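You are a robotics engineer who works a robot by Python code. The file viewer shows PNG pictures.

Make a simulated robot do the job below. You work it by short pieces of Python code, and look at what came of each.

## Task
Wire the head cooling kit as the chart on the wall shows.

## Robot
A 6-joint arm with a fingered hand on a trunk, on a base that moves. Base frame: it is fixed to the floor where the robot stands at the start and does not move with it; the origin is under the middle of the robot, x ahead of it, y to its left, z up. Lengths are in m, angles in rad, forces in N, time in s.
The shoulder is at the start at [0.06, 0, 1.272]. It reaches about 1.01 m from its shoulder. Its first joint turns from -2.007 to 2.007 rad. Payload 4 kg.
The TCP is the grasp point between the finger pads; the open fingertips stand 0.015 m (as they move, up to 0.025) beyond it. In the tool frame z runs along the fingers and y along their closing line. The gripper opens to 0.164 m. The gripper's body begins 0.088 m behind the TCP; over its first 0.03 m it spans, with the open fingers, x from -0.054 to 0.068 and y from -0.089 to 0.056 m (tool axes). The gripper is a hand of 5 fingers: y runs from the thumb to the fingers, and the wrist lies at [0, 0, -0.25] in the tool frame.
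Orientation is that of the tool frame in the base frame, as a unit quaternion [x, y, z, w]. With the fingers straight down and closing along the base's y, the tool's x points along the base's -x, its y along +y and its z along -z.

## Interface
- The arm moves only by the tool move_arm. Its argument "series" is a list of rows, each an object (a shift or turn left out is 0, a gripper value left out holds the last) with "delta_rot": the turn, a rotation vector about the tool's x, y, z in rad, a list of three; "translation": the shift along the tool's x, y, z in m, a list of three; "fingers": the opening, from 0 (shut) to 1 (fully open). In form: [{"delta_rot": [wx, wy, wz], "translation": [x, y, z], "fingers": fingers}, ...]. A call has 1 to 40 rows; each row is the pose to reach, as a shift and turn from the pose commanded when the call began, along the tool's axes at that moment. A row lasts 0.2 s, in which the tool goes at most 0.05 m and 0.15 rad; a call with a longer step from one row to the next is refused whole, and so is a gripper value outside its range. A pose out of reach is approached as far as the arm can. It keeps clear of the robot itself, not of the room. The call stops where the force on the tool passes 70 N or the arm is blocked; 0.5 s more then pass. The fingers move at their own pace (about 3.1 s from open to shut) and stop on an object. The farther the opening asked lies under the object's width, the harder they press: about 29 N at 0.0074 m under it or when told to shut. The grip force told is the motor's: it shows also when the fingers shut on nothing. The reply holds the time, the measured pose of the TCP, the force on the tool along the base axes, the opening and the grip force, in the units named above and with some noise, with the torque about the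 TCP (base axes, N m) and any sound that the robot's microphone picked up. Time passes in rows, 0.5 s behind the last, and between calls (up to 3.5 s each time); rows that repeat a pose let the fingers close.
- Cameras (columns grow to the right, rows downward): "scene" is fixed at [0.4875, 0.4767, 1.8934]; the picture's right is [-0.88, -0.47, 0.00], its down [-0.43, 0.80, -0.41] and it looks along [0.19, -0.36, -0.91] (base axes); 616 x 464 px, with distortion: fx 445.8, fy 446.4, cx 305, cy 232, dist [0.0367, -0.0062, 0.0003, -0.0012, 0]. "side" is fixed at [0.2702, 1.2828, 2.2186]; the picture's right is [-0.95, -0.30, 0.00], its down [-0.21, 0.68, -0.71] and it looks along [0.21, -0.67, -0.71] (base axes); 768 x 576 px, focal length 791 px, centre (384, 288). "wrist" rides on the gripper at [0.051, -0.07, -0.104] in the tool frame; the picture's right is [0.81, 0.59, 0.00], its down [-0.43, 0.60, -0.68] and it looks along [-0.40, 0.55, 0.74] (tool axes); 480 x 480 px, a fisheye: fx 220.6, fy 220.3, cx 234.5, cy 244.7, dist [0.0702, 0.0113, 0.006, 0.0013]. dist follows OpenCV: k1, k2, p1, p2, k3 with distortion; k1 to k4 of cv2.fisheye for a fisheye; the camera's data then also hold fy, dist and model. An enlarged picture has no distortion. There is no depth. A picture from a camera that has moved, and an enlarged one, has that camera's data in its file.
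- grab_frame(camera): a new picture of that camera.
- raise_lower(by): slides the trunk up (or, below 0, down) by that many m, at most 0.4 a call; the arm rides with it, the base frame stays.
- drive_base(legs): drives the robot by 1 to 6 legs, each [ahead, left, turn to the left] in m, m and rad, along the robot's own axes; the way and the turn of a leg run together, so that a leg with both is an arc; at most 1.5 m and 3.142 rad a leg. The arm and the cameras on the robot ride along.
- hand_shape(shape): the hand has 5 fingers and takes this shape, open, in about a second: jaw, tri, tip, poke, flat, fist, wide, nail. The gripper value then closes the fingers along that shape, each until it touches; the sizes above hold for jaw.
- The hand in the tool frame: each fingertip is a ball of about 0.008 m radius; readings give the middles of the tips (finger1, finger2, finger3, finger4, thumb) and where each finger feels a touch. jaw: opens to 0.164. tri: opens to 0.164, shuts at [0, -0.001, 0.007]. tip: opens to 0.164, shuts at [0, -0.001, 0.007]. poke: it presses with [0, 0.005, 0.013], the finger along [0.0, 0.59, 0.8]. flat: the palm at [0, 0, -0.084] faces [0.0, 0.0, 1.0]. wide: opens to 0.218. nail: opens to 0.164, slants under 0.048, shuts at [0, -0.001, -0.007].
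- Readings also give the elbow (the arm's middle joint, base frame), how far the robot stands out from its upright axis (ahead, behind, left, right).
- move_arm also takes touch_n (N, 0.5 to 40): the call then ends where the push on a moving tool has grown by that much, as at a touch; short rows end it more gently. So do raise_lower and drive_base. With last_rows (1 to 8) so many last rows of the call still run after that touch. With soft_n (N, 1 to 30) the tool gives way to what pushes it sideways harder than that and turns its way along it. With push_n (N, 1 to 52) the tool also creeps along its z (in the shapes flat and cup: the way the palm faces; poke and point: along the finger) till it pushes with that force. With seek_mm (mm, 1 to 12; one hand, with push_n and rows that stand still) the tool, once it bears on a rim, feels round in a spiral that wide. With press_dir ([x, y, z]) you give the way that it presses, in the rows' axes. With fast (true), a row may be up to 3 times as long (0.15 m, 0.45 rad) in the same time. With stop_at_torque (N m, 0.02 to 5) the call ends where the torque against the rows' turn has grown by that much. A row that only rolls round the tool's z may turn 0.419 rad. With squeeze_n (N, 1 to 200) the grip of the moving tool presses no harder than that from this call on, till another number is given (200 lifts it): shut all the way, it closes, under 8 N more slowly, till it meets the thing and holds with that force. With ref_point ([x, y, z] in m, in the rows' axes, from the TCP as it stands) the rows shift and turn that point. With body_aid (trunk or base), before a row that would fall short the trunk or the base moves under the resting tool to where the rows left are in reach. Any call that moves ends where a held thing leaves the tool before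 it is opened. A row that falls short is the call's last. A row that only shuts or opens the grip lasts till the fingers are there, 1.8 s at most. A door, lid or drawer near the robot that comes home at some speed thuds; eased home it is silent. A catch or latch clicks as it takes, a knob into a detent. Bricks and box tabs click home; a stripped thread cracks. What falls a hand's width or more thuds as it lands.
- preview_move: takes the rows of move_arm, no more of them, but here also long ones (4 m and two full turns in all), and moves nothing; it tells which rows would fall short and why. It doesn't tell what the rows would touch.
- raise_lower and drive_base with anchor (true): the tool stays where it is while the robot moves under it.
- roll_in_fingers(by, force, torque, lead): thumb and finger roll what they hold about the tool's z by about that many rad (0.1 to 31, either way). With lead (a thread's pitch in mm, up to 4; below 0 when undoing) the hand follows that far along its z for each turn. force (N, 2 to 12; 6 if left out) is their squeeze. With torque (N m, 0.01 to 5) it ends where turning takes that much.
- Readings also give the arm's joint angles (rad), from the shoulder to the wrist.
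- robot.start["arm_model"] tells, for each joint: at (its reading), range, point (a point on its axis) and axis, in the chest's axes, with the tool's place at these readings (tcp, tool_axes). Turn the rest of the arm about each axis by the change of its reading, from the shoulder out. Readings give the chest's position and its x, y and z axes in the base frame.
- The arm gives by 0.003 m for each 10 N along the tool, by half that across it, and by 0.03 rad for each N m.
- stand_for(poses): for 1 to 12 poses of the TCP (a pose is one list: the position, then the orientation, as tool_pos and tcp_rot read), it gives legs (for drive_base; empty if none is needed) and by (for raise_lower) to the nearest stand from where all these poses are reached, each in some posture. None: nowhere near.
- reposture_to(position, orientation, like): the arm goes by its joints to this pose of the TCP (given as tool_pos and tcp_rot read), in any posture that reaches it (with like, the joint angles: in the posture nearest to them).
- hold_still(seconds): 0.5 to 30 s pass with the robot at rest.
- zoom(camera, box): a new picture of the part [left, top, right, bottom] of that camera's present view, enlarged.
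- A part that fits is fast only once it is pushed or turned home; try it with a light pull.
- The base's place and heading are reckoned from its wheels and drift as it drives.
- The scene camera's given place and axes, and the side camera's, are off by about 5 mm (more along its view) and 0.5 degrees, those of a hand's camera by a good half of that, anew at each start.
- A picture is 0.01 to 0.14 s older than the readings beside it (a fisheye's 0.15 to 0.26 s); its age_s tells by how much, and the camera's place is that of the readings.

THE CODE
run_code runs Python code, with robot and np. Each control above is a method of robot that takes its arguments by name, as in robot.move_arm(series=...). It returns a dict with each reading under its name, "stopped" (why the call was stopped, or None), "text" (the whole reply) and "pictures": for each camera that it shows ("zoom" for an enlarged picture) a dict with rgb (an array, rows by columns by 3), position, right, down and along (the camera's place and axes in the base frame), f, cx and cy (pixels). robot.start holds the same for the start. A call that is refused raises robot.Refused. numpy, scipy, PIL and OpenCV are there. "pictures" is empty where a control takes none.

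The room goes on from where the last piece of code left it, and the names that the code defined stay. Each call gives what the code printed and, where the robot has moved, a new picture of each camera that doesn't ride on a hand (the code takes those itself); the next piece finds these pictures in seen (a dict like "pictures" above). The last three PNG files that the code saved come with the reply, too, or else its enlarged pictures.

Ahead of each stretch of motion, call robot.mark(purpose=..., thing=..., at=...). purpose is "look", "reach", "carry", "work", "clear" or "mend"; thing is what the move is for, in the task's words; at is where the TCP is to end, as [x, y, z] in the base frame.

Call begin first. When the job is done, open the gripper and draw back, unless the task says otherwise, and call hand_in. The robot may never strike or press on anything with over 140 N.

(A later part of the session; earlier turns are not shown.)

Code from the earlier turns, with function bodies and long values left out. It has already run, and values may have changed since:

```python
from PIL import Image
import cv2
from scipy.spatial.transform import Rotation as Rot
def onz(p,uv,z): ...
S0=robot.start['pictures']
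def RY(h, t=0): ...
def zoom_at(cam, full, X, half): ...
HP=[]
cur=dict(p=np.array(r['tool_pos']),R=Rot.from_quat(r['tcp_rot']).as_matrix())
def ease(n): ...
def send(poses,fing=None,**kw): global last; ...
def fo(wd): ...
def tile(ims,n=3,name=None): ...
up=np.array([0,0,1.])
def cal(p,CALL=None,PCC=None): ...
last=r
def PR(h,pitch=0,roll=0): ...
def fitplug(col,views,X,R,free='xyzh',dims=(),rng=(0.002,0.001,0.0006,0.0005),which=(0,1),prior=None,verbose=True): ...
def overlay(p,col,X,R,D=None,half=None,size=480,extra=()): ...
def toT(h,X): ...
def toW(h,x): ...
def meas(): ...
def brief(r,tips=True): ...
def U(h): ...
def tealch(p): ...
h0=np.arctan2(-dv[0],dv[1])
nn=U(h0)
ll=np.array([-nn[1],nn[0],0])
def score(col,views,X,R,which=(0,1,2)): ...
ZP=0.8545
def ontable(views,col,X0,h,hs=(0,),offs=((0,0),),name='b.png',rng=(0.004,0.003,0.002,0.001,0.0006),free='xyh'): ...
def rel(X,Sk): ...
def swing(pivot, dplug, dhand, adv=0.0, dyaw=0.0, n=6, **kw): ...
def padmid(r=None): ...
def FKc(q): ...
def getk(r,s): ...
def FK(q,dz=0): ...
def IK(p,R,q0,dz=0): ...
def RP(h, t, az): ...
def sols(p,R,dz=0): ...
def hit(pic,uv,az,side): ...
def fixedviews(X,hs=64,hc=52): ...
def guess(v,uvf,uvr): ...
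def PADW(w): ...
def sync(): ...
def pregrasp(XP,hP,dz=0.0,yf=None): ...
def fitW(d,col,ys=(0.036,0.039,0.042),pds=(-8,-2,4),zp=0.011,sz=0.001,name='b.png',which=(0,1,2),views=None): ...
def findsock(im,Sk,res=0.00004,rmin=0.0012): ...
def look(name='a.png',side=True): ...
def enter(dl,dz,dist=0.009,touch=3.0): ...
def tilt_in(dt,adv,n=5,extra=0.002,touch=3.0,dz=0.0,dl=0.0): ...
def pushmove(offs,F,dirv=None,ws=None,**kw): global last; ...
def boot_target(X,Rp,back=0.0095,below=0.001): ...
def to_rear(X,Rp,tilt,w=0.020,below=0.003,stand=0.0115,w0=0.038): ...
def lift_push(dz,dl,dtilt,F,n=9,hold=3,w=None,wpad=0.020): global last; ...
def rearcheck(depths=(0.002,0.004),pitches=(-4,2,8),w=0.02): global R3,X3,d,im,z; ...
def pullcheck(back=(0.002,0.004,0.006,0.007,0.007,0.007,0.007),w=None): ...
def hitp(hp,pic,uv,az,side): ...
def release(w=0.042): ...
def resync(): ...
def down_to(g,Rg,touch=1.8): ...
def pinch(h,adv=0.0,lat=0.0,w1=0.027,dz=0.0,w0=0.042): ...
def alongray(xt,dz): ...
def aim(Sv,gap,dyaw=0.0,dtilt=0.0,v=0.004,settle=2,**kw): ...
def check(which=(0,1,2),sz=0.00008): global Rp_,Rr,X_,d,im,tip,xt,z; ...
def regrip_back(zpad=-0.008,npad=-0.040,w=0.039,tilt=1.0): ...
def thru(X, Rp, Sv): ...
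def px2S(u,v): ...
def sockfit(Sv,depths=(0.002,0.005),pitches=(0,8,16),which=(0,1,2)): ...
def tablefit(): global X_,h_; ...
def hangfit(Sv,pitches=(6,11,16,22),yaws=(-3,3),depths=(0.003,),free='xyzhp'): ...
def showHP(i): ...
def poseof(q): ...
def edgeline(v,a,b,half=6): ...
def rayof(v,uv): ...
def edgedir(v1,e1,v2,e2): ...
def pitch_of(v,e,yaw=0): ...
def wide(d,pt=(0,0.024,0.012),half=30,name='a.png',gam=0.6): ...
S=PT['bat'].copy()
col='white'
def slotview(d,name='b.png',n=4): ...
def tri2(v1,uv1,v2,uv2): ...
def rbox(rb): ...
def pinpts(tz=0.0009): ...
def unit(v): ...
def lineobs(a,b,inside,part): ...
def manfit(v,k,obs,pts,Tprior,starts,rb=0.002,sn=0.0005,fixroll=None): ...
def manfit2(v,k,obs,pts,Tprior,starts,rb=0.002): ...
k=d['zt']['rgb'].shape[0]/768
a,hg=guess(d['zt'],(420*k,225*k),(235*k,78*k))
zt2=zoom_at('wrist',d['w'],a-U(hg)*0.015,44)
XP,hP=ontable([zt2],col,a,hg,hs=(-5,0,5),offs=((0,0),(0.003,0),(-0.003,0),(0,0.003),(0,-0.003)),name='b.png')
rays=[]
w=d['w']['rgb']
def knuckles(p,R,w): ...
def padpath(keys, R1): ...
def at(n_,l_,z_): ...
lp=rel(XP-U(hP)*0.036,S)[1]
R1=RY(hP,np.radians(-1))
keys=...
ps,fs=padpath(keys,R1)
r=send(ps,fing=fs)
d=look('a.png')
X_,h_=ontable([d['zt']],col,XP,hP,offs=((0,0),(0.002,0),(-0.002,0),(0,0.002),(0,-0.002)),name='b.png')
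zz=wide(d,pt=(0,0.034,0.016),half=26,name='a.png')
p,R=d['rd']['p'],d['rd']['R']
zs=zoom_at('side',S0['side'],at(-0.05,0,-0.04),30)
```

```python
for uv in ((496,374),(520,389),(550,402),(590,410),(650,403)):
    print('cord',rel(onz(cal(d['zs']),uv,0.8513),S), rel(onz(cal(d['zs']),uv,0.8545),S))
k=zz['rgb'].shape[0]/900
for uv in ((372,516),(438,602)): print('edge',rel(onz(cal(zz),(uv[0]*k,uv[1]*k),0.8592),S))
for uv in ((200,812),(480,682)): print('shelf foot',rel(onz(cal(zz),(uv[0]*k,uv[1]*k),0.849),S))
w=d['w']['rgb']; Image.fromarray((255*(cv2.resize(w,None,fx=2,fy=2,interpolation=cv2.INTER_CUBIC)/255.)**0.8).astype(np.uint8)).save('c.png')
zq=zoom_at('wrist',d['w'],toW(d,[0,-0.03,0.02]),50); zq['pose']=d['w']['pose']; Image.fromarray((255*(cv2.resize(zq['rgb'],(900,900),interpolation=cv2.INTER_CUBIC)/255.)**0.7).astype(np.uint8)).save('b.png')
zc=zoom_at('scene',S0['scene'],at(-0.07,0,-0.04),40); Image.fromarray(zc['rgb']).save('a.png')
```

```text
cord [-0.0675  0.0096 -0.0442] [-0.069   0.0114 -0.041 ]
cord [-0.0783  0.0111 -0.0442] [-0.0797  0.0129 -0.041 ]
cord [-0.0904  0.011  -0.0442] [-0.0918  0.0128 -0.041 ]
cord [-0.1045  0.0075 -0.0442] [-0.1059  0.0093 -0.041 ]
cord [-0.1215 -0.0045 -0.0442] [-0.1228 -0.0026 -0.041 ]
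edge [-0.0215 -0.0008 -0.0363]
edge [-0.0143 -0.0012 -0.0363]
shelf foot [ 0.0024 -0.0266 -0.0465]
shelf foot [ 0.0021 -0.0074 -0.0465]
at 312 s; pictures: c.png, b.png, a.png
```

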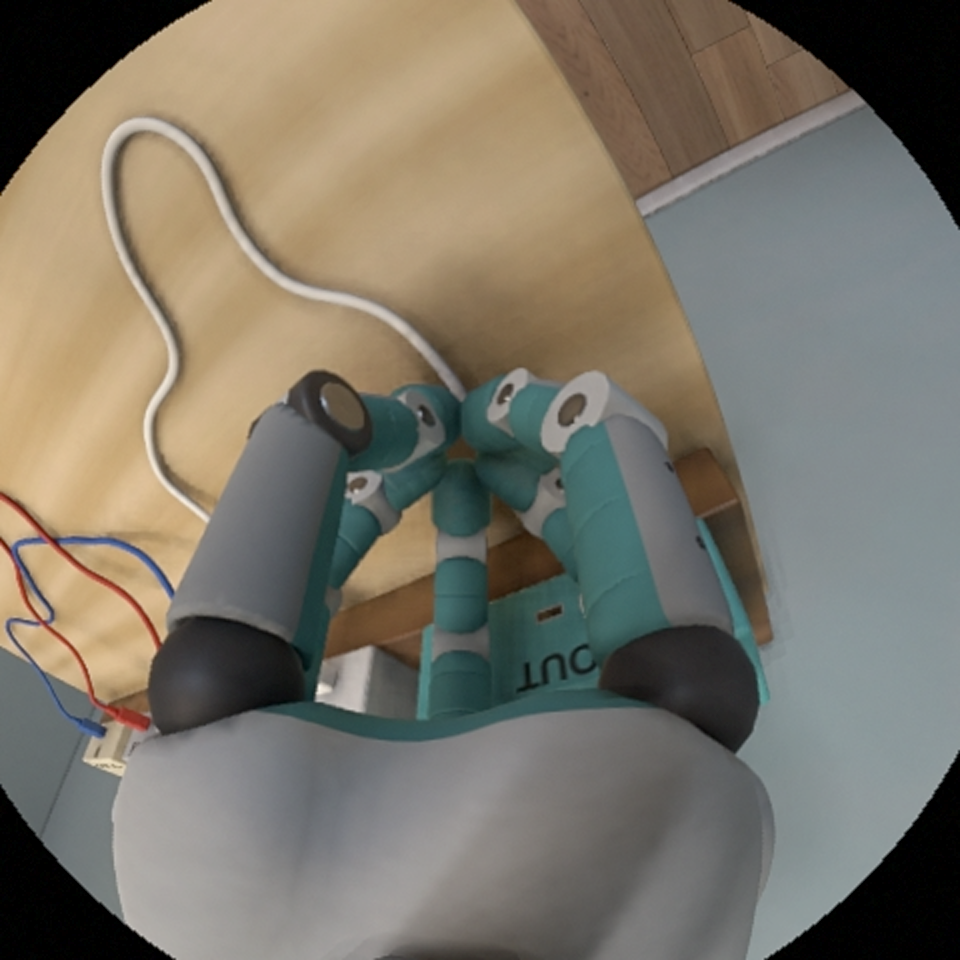

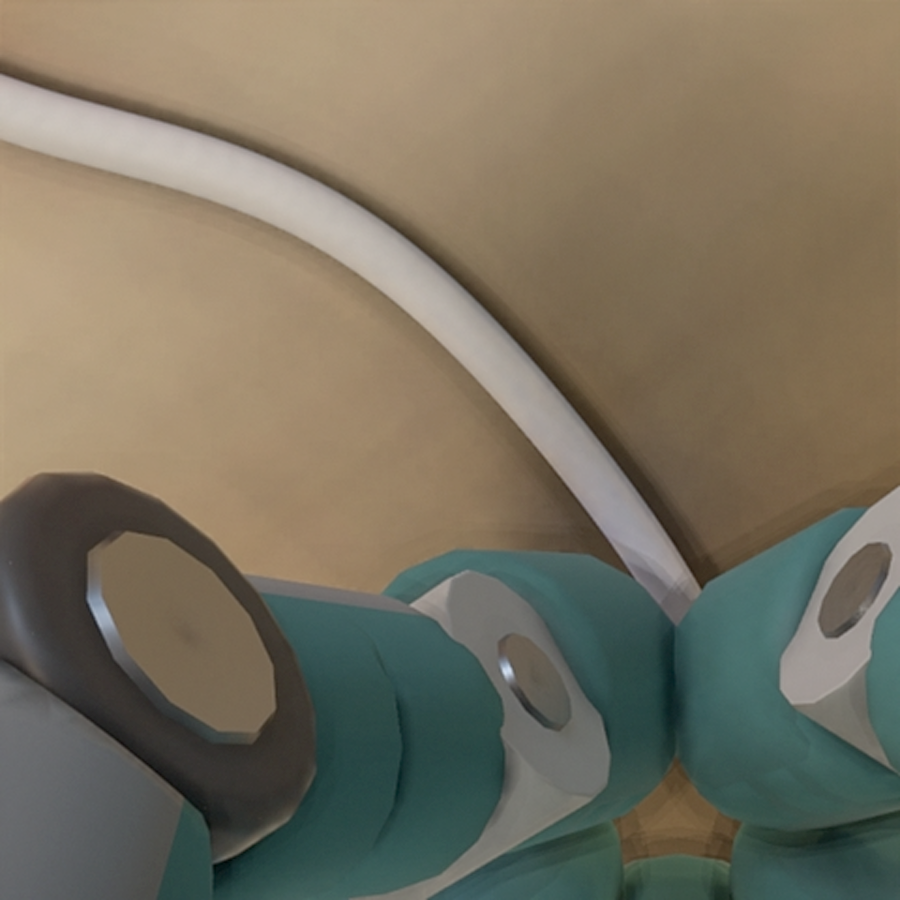

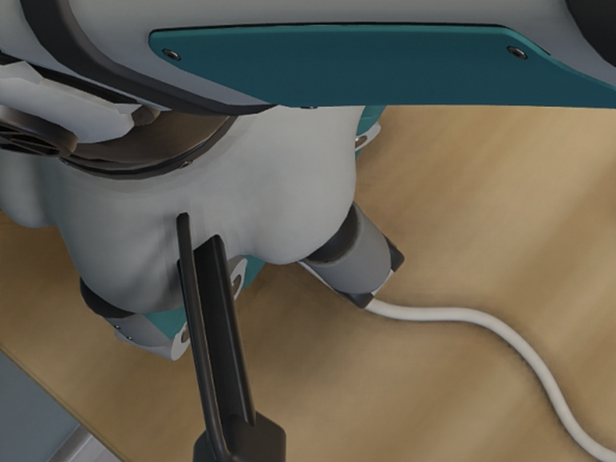

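```python
res=[]
for rl in (0,90):
    for dz_ in (0,0.002,0.004,0.006):
        cam=cal(zt2)['position']; z0=ZP+dz_; X0=cam+(XP-cam)*((z0-cam[2])/(XP[2]-cam[2]))
        X,Rp,_=fitplug(col,[zt2],X0,PR(hP,0,np.radians(rl)),free='xyhp',rng=(0.002,0.0012,0.0008,0.0005),which=(0,2),verbose=False)
        e=Rot.from_matrix(Rp).as_euler('ZYX'); sc=score(col,[zt2],X,Rp,(0,2)); res.append((sc,X,Rp))
        print(rl,dz_,round(sc,1),rel(X,S),np.round(np.degrees([e[0]-h0,-e[1],e[2]]),1))
a0=max(res[:4],key=lambda b:b[0]); a1=max(res[4:],key=lambda b:b[0])
tile([overlay(zt2,col,a_[1],a_[2],size=760,half=110) for a_ in (a0,a1)],2,'b.png')
Image.fromarray((255*(cv2.resize(zt2['rgb'][100:380,100:380],(1000,1000),interpolation=cv2.INTER_CUBIC)/255.)**0.9).astype(np.uint8)).save('a.png')
```

```text
0 0 35.4 [-0.0081  0.0018 -0.041 ] [ 0.8 -2.9  0. ]
0 0.002 46.3 [-0.0111  0.003  -0.039 ] [-1.4 -5.1 -0.1]
0 0.004 49.7 [-0.0137  0.0041 -0.037 ] [-2.9 -6.3 -0.2]
0 0.006 41.8 [-0.0162  0.0051 -0.035 ] [-4.5 -7.1 -0.3]
90 0 28.7 [-0.0096  0.001  -0.041 ] [-1.3 -4.4 89.9]
90 0.002 28.9 [-0.0124  0.0024 -0.039 ] [-2.2 -5.5 89.8]
90 0.004 30.4 [-0.0137  0.0054 -0.037 ] [ 2.9 -4.  90. ]
90 0.006 36.4 [-0.0166  0.0057 -0.035 ] [-0.9 -5.3 89.8]
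at 312 s; pictures: b.png, a.png
```

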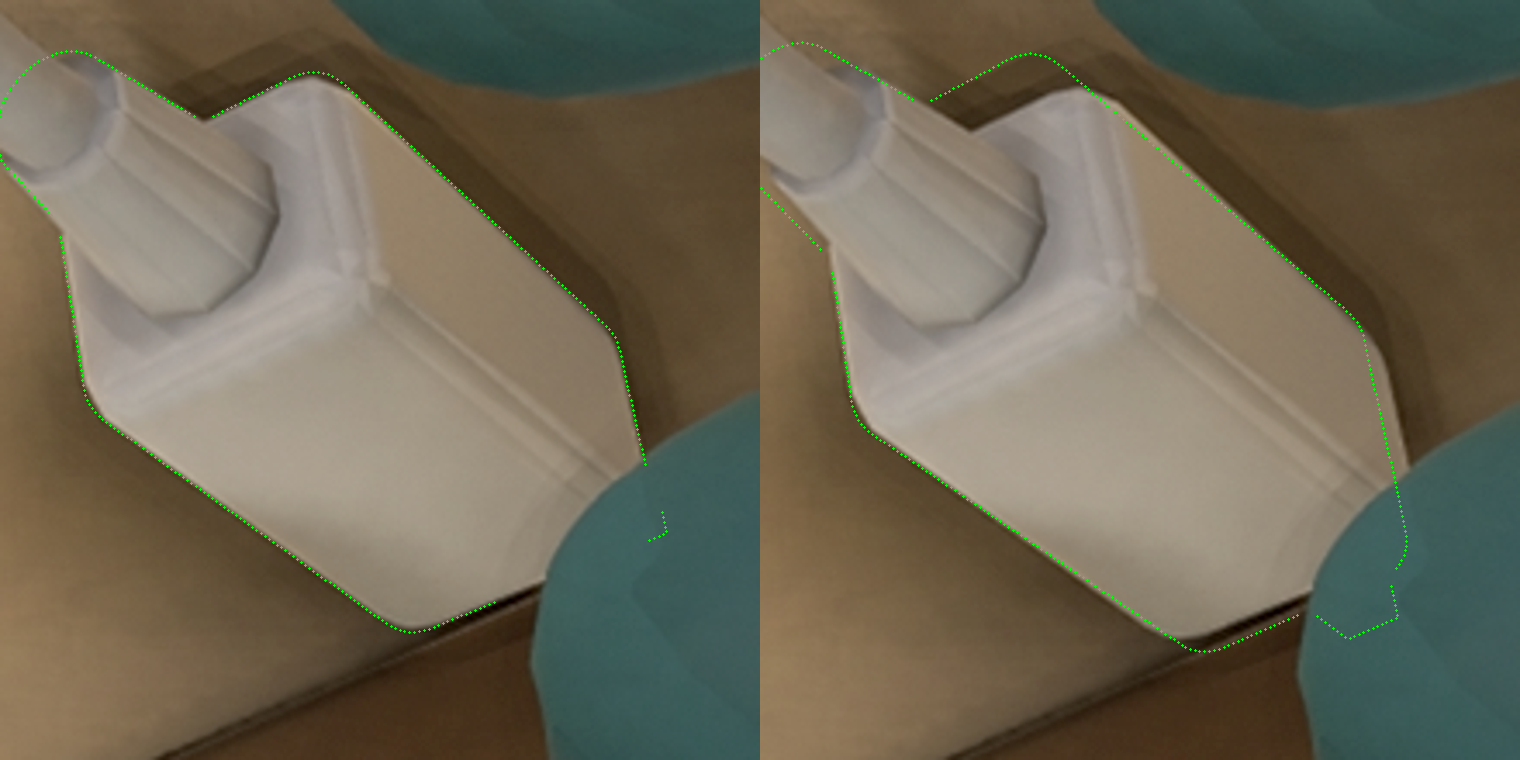

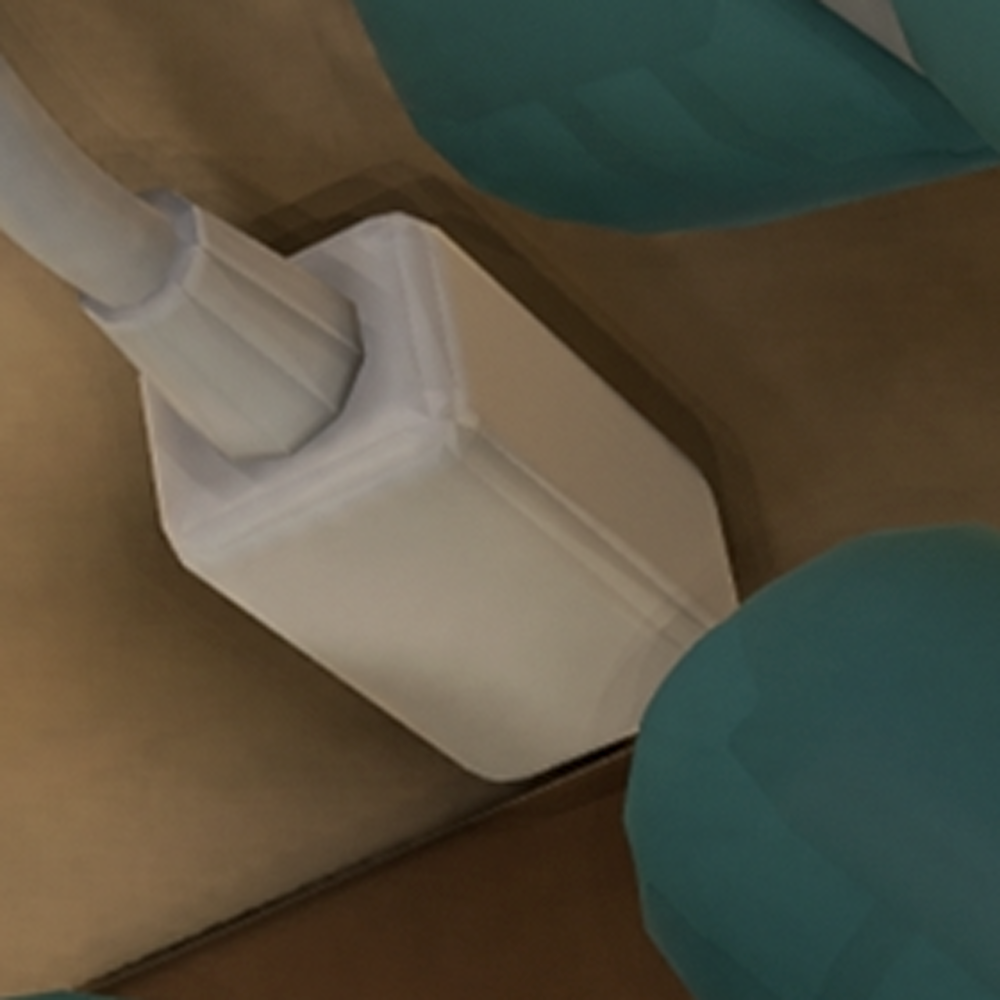

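```python
c0=cur['p'].copy(); R0=cur['R'].copy(); m0=meas()[0]; o=ll*0.003+nn*0.001
ps=[(c0+o*0.7,R0),(c0+o-up*0.001,R0)]+[(c0+o-up*0.001*i,R0) for i in range(2,12)]
r=send(ps,touch_n=2.5); brief(r); print('pads',rel(padmid(),S))
d=look('a.png')
```

```text
t 313.6 stop stopped in row 5: the force on the tool changed by as much as was asked; the commanded pose now lies on the row's line, as far along as the tool got p [0.7604, 0.4131, 0.8728] h -9.66 tilt -0.9 roll 0.01 F [0.3, -0.6, 1.8] T [-0.04, -0.06, 0.03] w 0.0149 ff 0.1
  tips [[0.0134, -0.0044, 0.0071], [0.0082, 0.0118, 0.0071], [-0.0083, 0.0123, 0.0071], [-0.0144, -0.0046, 0.006], [-0.0001, -0.0153, 0.0065]]
   touch: [-, [0.0079, 0.0133, 0.0156], -, -, -]
   stopped in row 5: the force on the tool changed by as much as was asked; the commanded pose now lies on the row's line, as far along as the tool got
pads [-0.0434  0.0056 -0.03  ]
at 314 s; pictures: scene, side, a.png
```

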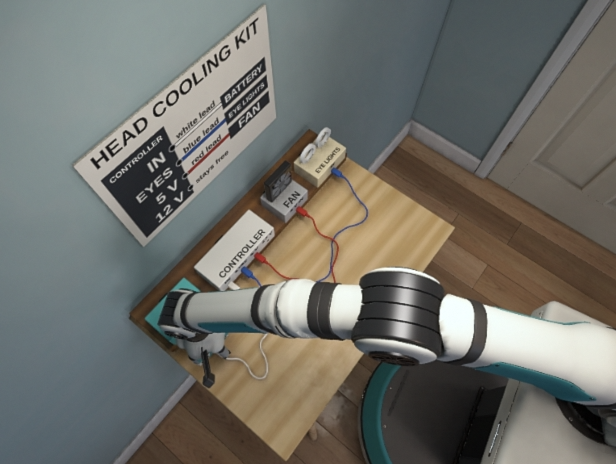

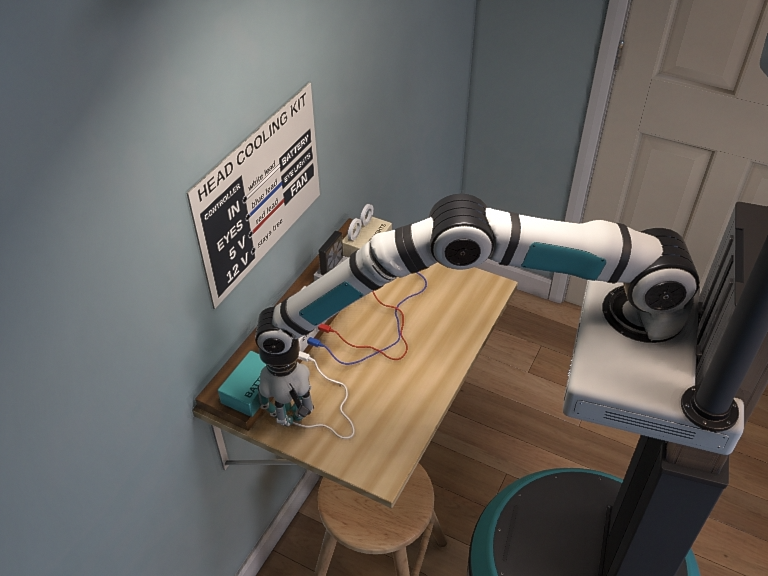

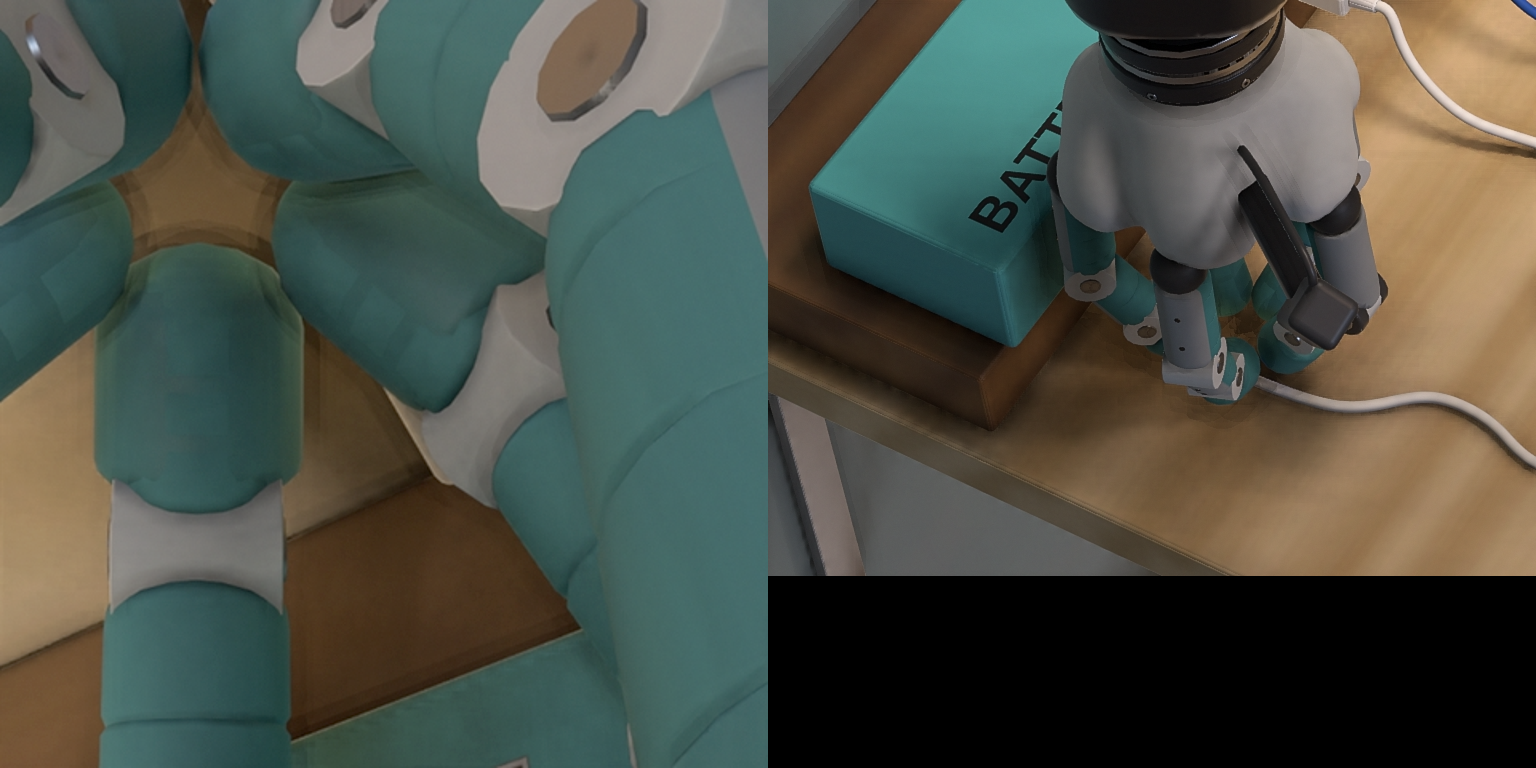

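```python
robot.mark(purpose='mend',thing='white plug on the table (slide it clear of the battery)',at=[float(v) for v in meas()[0]-nn*0.025])
m0=meas()[0]; offs=[-nn*0.025*s for s in ease(7)]+[-nn*0.025]
r=pushmove(offs,2.5,dirv=-up); brief(r); print(rel(meas()[0],m0),'pads',rel(padmid(),S))
d=look('a.png')
```

```text
t 315.8 stop None p [0.7362, 0.4177, 0.8726] h -9.66 tilt -1.03 roll -0.33 F [-0.3, 0.6, 1.6] T [0.04, -0.02, 0.04] w 0.0149 ff 0.0
  tips [[0.0134, -0.0044, 0.0071], [0.0082, 0.0118, 0.0071], [-0.0083, 0.0123, 0.0071], [-0.0144, -0.0046, 0.006], [-0.0001, -0.0153, 0.0065]]
   touch: [-, [0.0089, 0.0154, 0.0139], -, -, -]
[-0.0246  0.0002 -0.0002] pads [-0.068   0.0057 -0.0302]
at 316 s; pictures: scene, side, a.png
```

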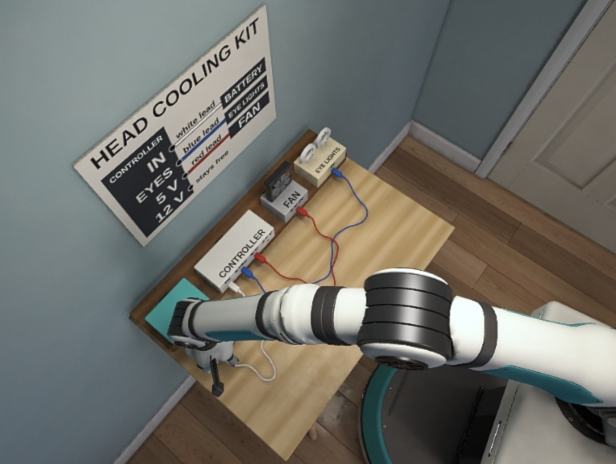

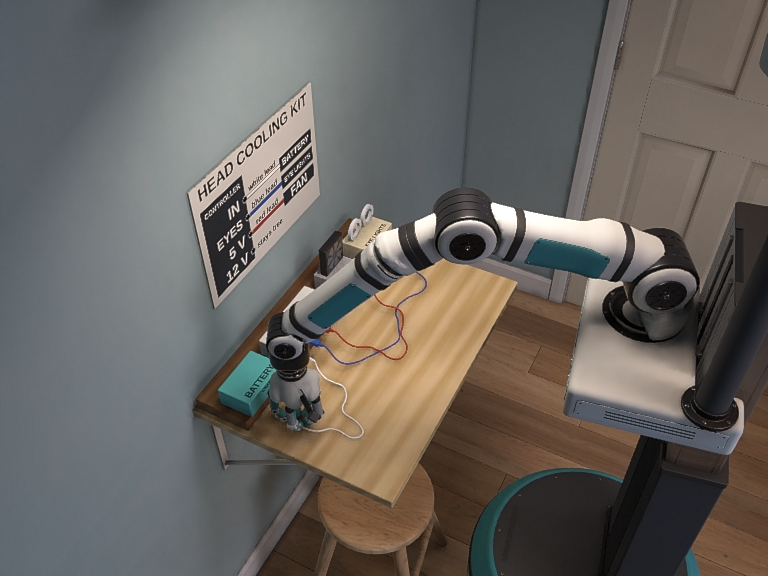

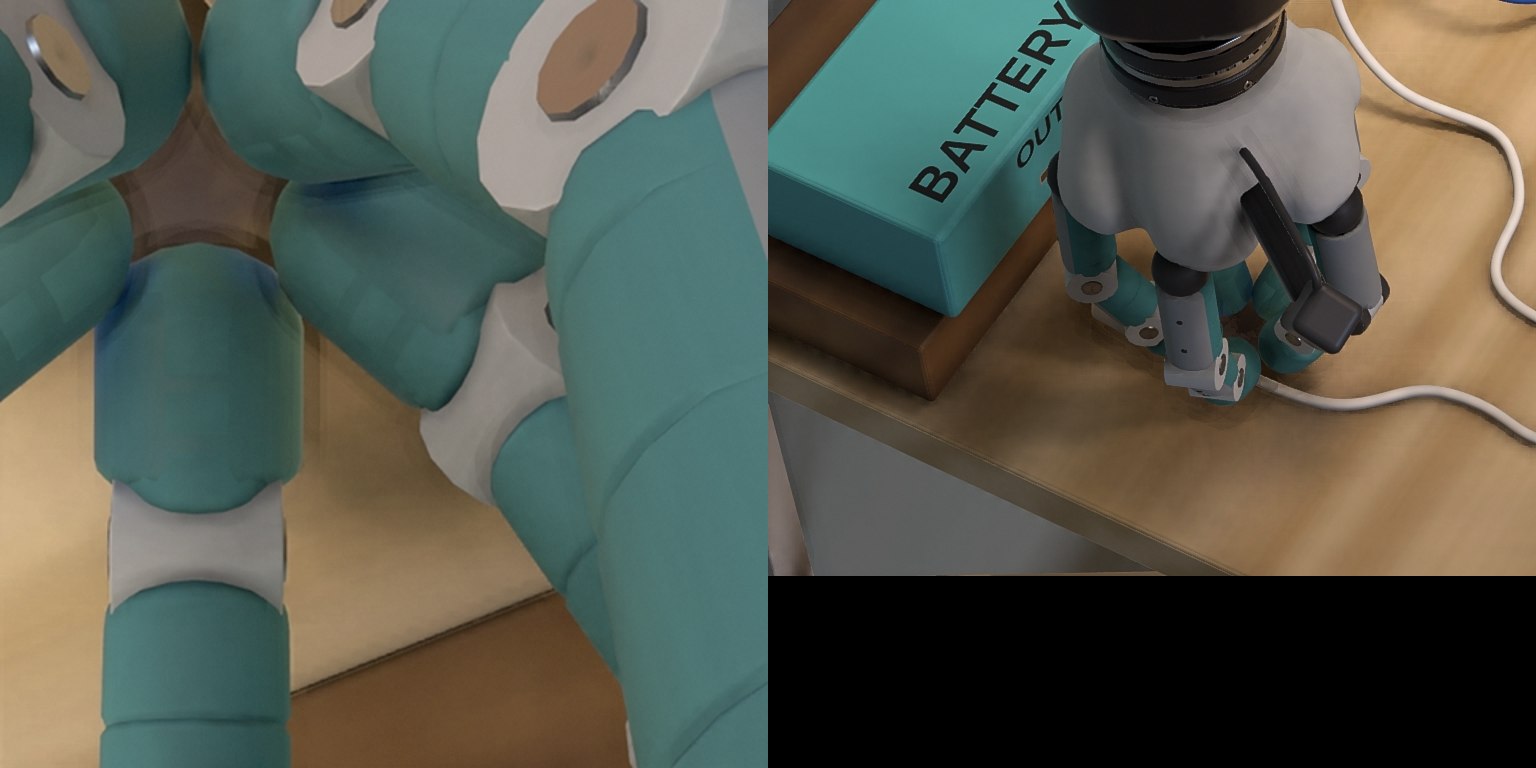

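```python
XP=at(-0.031,0.014,0); XP[2]=ZP; hP=h0
g,Rg=pregrasp(XP,hP,dz=0.016)
robot.mark(purpose='mend',thing='white plug on the table (pick it up again)',at=[float(v) for v in g])
resync(); p0=cur['p'].copy(); R0=cur['R'].copy(); rv=Rot.from_matrix(Rg@R0.T).as_rotvec(); e=g-p0; eh=e*[1,1,0]
print(rel(g,p0),knuckles(g,Rg,0.042))
ps=[(p0+up*e[2]*a+eh*b,Rot.from_rotvec(rv*b).as_matrix()@R0) for a,b in ((0.4,0),(0.8,0.25),(1,0.7),(1,1),(1,1))]
r=send(ps,fing=[fo(w) for w in (0.015,0.024,0.034,0.042,0.042)]); brief(r)
d=look('a.png')
XP,hP=ontable([d['zt']],col,XP,hP,hs=(-8,0,8),offs=((0,0),(0.004,0),(-0.004,0),(0,0.004),(0,-0.004)),name='b.png')
print(rel(XP,S),np.degrees(hP-h0),toT(d,XP))
```

```text
[0.0054 0.0084 0.0115] 14.3
t 317.2 stop None p [0.7422, 0.4246, 0.8813] h -10.22 tilt -4.49 roll 0.17 F [0.0, -0.8, 0.7] T [0.0, 0.0, -0.01] w 0.0423 ff 0.1
  tips [[0.0266, -0.0097, 0.0051], [0.0174, 0.0236, 0.0063], [-0.017, 0.0233, 0.0072], [-0.0268, -0.0093, 0.0063], [0.0, -0.0292, 0.006]]
on table [0.7871 0.4175 0.8545] -12.1 score 37.8
[-0.0298  0.0146 -0.041 ] -1.8257491836965805 [0.0005 0.0483 0.0241]
at 317 s; pictures: scene, side, a.png, b.png
```

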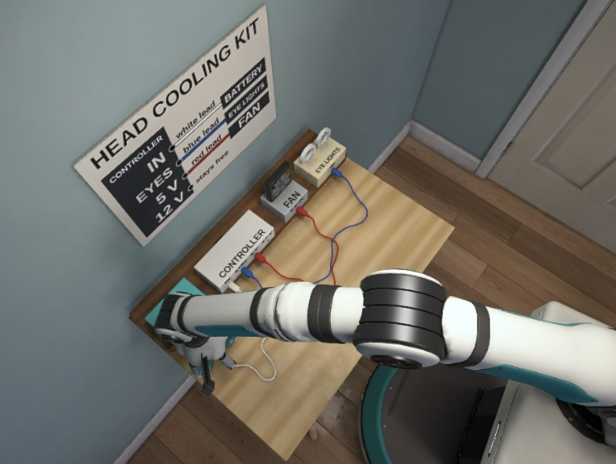

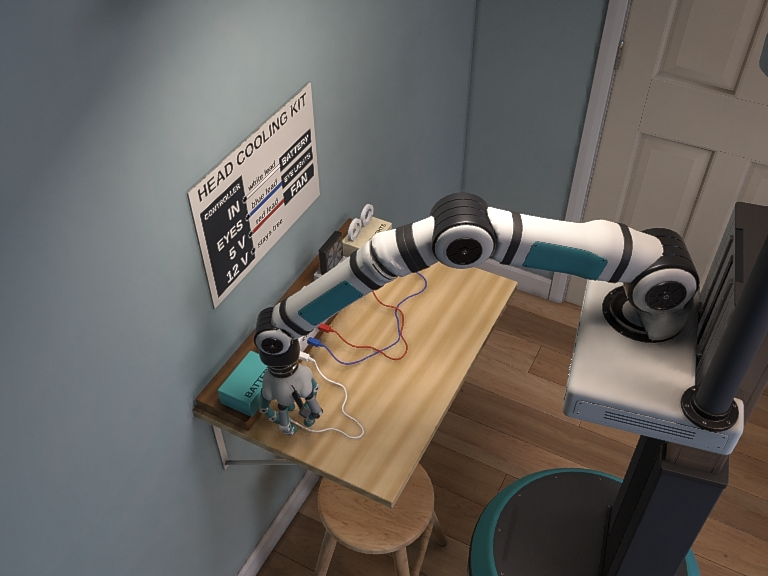

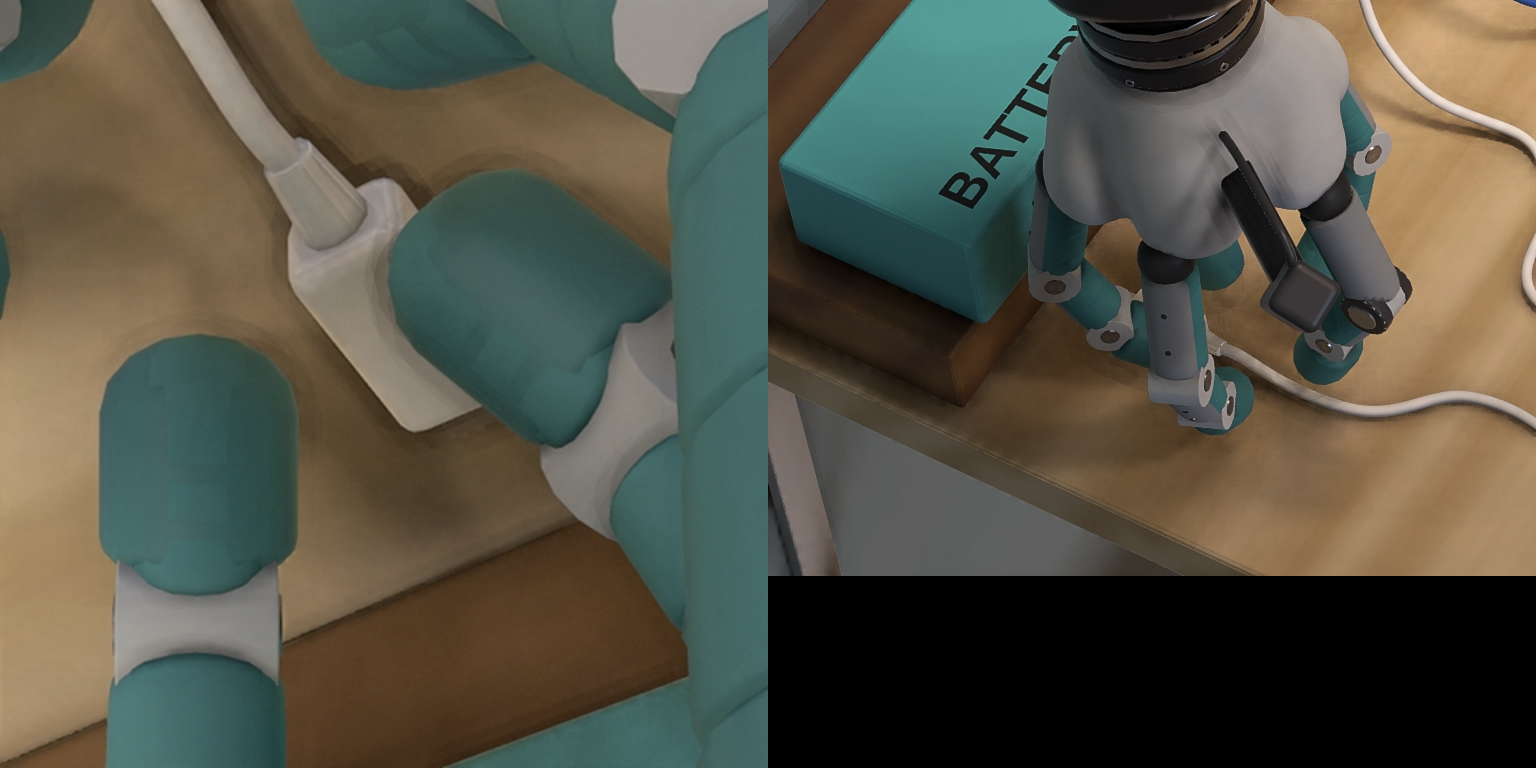

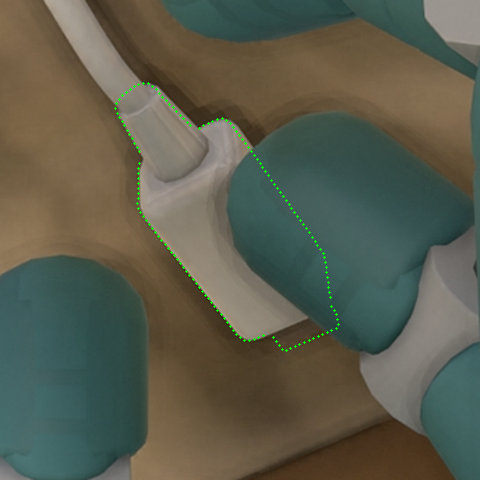

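```python
cam=cal(d['zt'])['position']; res=[]
for dz_ in (0,0.0015,0.003):
    z0=ZP+dz_; X0=cam+(XP-cam)*((z0-cam[2])/(XP[2]-cam[2]))
    for pt in (0,-8):
        X,Rp,_=fitplug(col,[d['zt']],X0,PR(hP,np.radians(pt)),free='xyhp',rng=(0.002,0.0012,0.0008,0.0005),which=(0,2),verbose=False)
        e=Rot.from_matrix(Rp).as_euler('ZYX'); sc=score(col,[d['zt']],X,Rp,(0,2)); res.append((sc,X,Rp))
        print(dz_,round(sc,1),rel(X,S),np.round(np.degrees([e[0]-h0,-e[1],e[2]]),1))
_,X,Rp=max(res,key=lambda b:b[0])
zs=zoom_at('side',S0['side'],at(-0.045,0.014,-0.04),26)
tile([overlay(d['zt'],col,X,Rp,size=700),overlay(zs,col,X,Rp,size=700)],2,'b.png')
zz=zoom_at('wrist',d['w'],XP-U(hP)*0.012,30); zz['pose']=d['w']['pose']
Image.fromarray(np.clip(255*(cv2.resize(zz['rgb'],(1200,1200),interpolation=cv2.INTER_CUBIC)/190.)**0.9,0,255).astype(np.uint8)).save('a.png')
Image.fromarray((255*(zs['rgb']/255.)**0.7).astype(np.uint8)).save('c.png')
```

```text
0 31.2 [-0.0304  0.0145 -0.041 ] [-3.1 -2.4 -0. ]
0 31.2 [-0.0303  0.0145 -0.041 ] [-3.1 -2.2 -0.2]
0.0015 32.9 [-0.0315  0.0152 -0.0395] [-3.3 -3.5 -0. ]
0.0015 33.0 [-0.0314  0.0152 -0.0395] [-3.3 -3.5 -0.2]
0.003 33.8 [-0.0325  0.0159 -0.038 ] [-3.5 -4.5 -0.1]
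0.003 33.7 [-0.0325  0.0159 -0.038 ] [-3.5 -4.6 -0.2]
at 317 s; pictures: b.png, a.png, c.png
```

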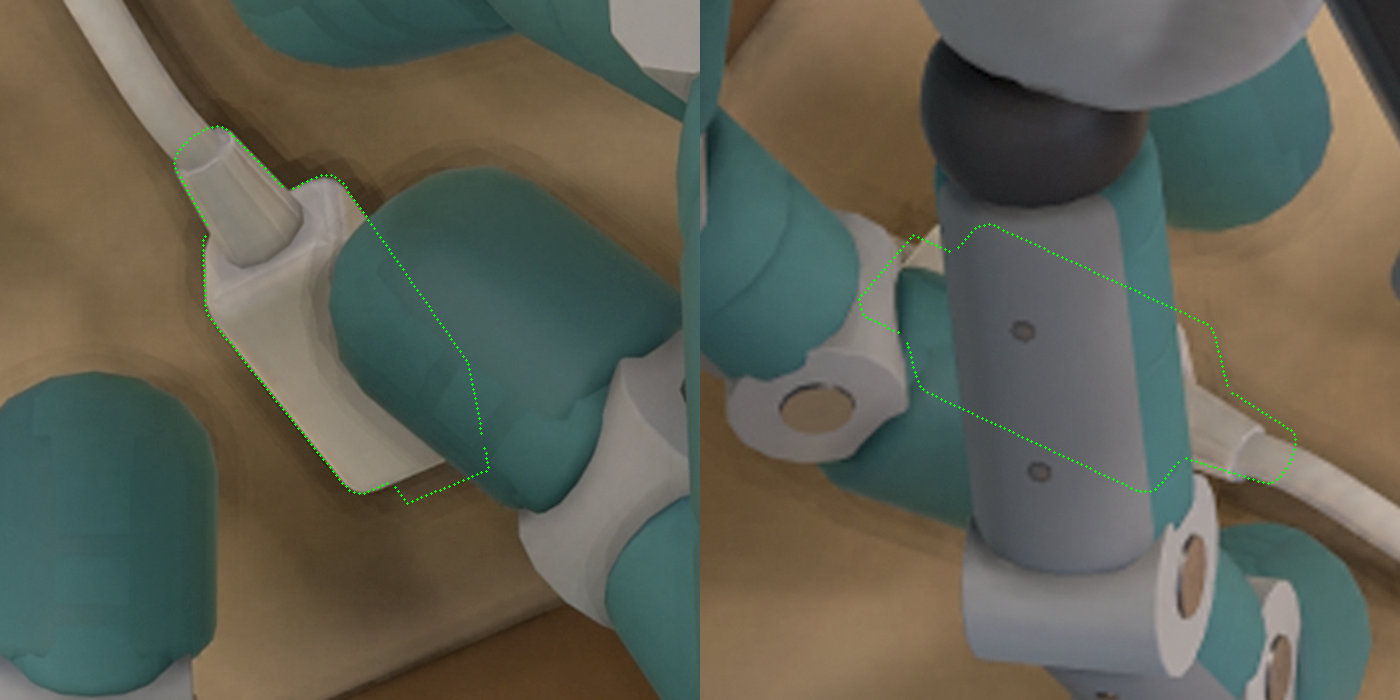

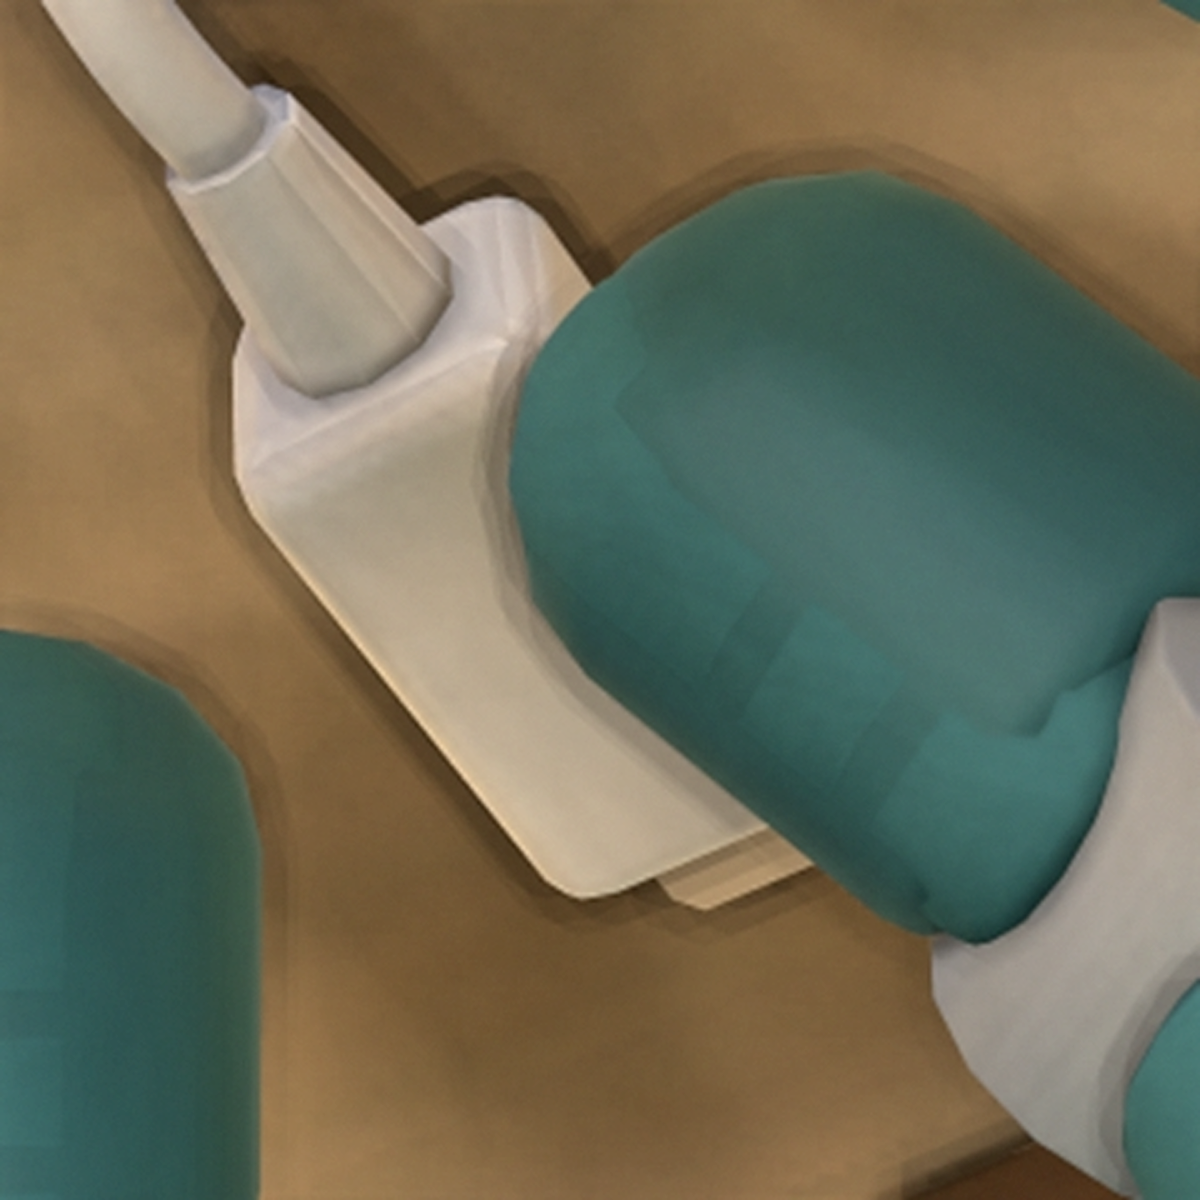

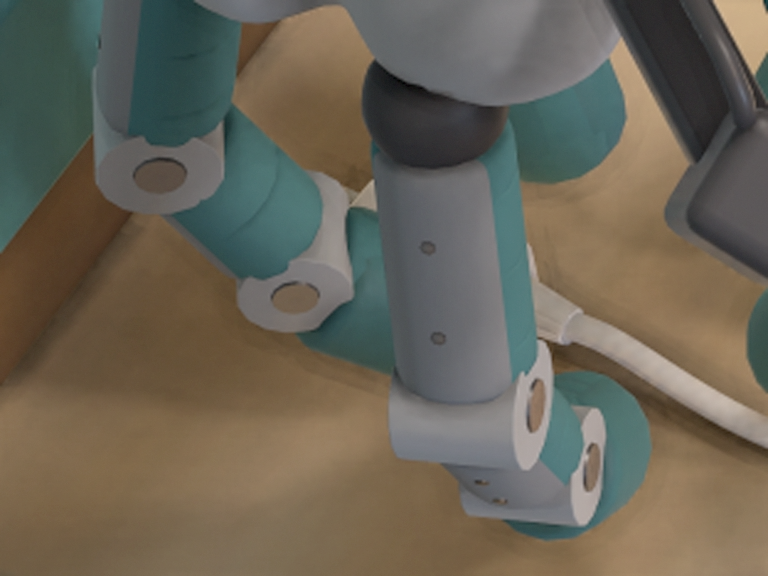

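```python
hP=h0-np.radians(2.2); g,Rg=pregrasp(XP,hP); print(knuckles(g,Rg,0.042))
robot.mark(purpose='mend',thing='white plug on the table (pick it up again)',at=[float(v) for v in g])
r=down_to(g,Rg); brief(r)
d=look('a.png')
X_,Rp,_=fitplug(col,[d['zt']],XP,PR(hP),free='xyh',rng=(0.003,0.002,0.001,0.0006),which=(0,2))
x=toT(d,X_); print(x,alongray(x,0.0095-x[2]),d['rd']['p'],d['rd0']['p']); Image.fromarray(overlay(d['zt'],col,X_,Rp,size=700)).save('b.png')
```

```text
11.8
t 319.7 stop stopped in row 10: the force on the tool changed by as much as was asked; the commanded pose now lies on the row's line, as far along as the tool got p [0.7453, 0.4274, 0.8667] h -12.26 tilt -4.49 roll 0.09 F [0.1, 0.6, 0.8] T [0.0, -0.04, -0.02] w 0.0426 ff 0.0
  tips [[0.028, -0.0084, 0.0058], [0.0174, 0.0247, 0.0062], [-0.0172, 0.022, 0.0061], [-0.0268, -0.0093, 0.0063], [0.0, -0.0292, 0.006]]
   touch: [-, -, [-0.0125, 0.0253, 0.0154], -, -]
   stopped in row 10: the force on the tool changed by as much as was asked; the commanded pose now lies on the row's line, as far along as the tool got
white X [0.7866 0.417  0.8545] h,pitch,roll [-12.09  -0.     0.  ] n [88] med 0.9 {}
[-0.0011  0.0436  0.0087] [-0.0015  0.0445  0.0095] [0.7449 0.4272 0.8665] [0.7453 0.4274 0.8667]
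at 320 s; pictures: scene, side, a.png, b.png
```

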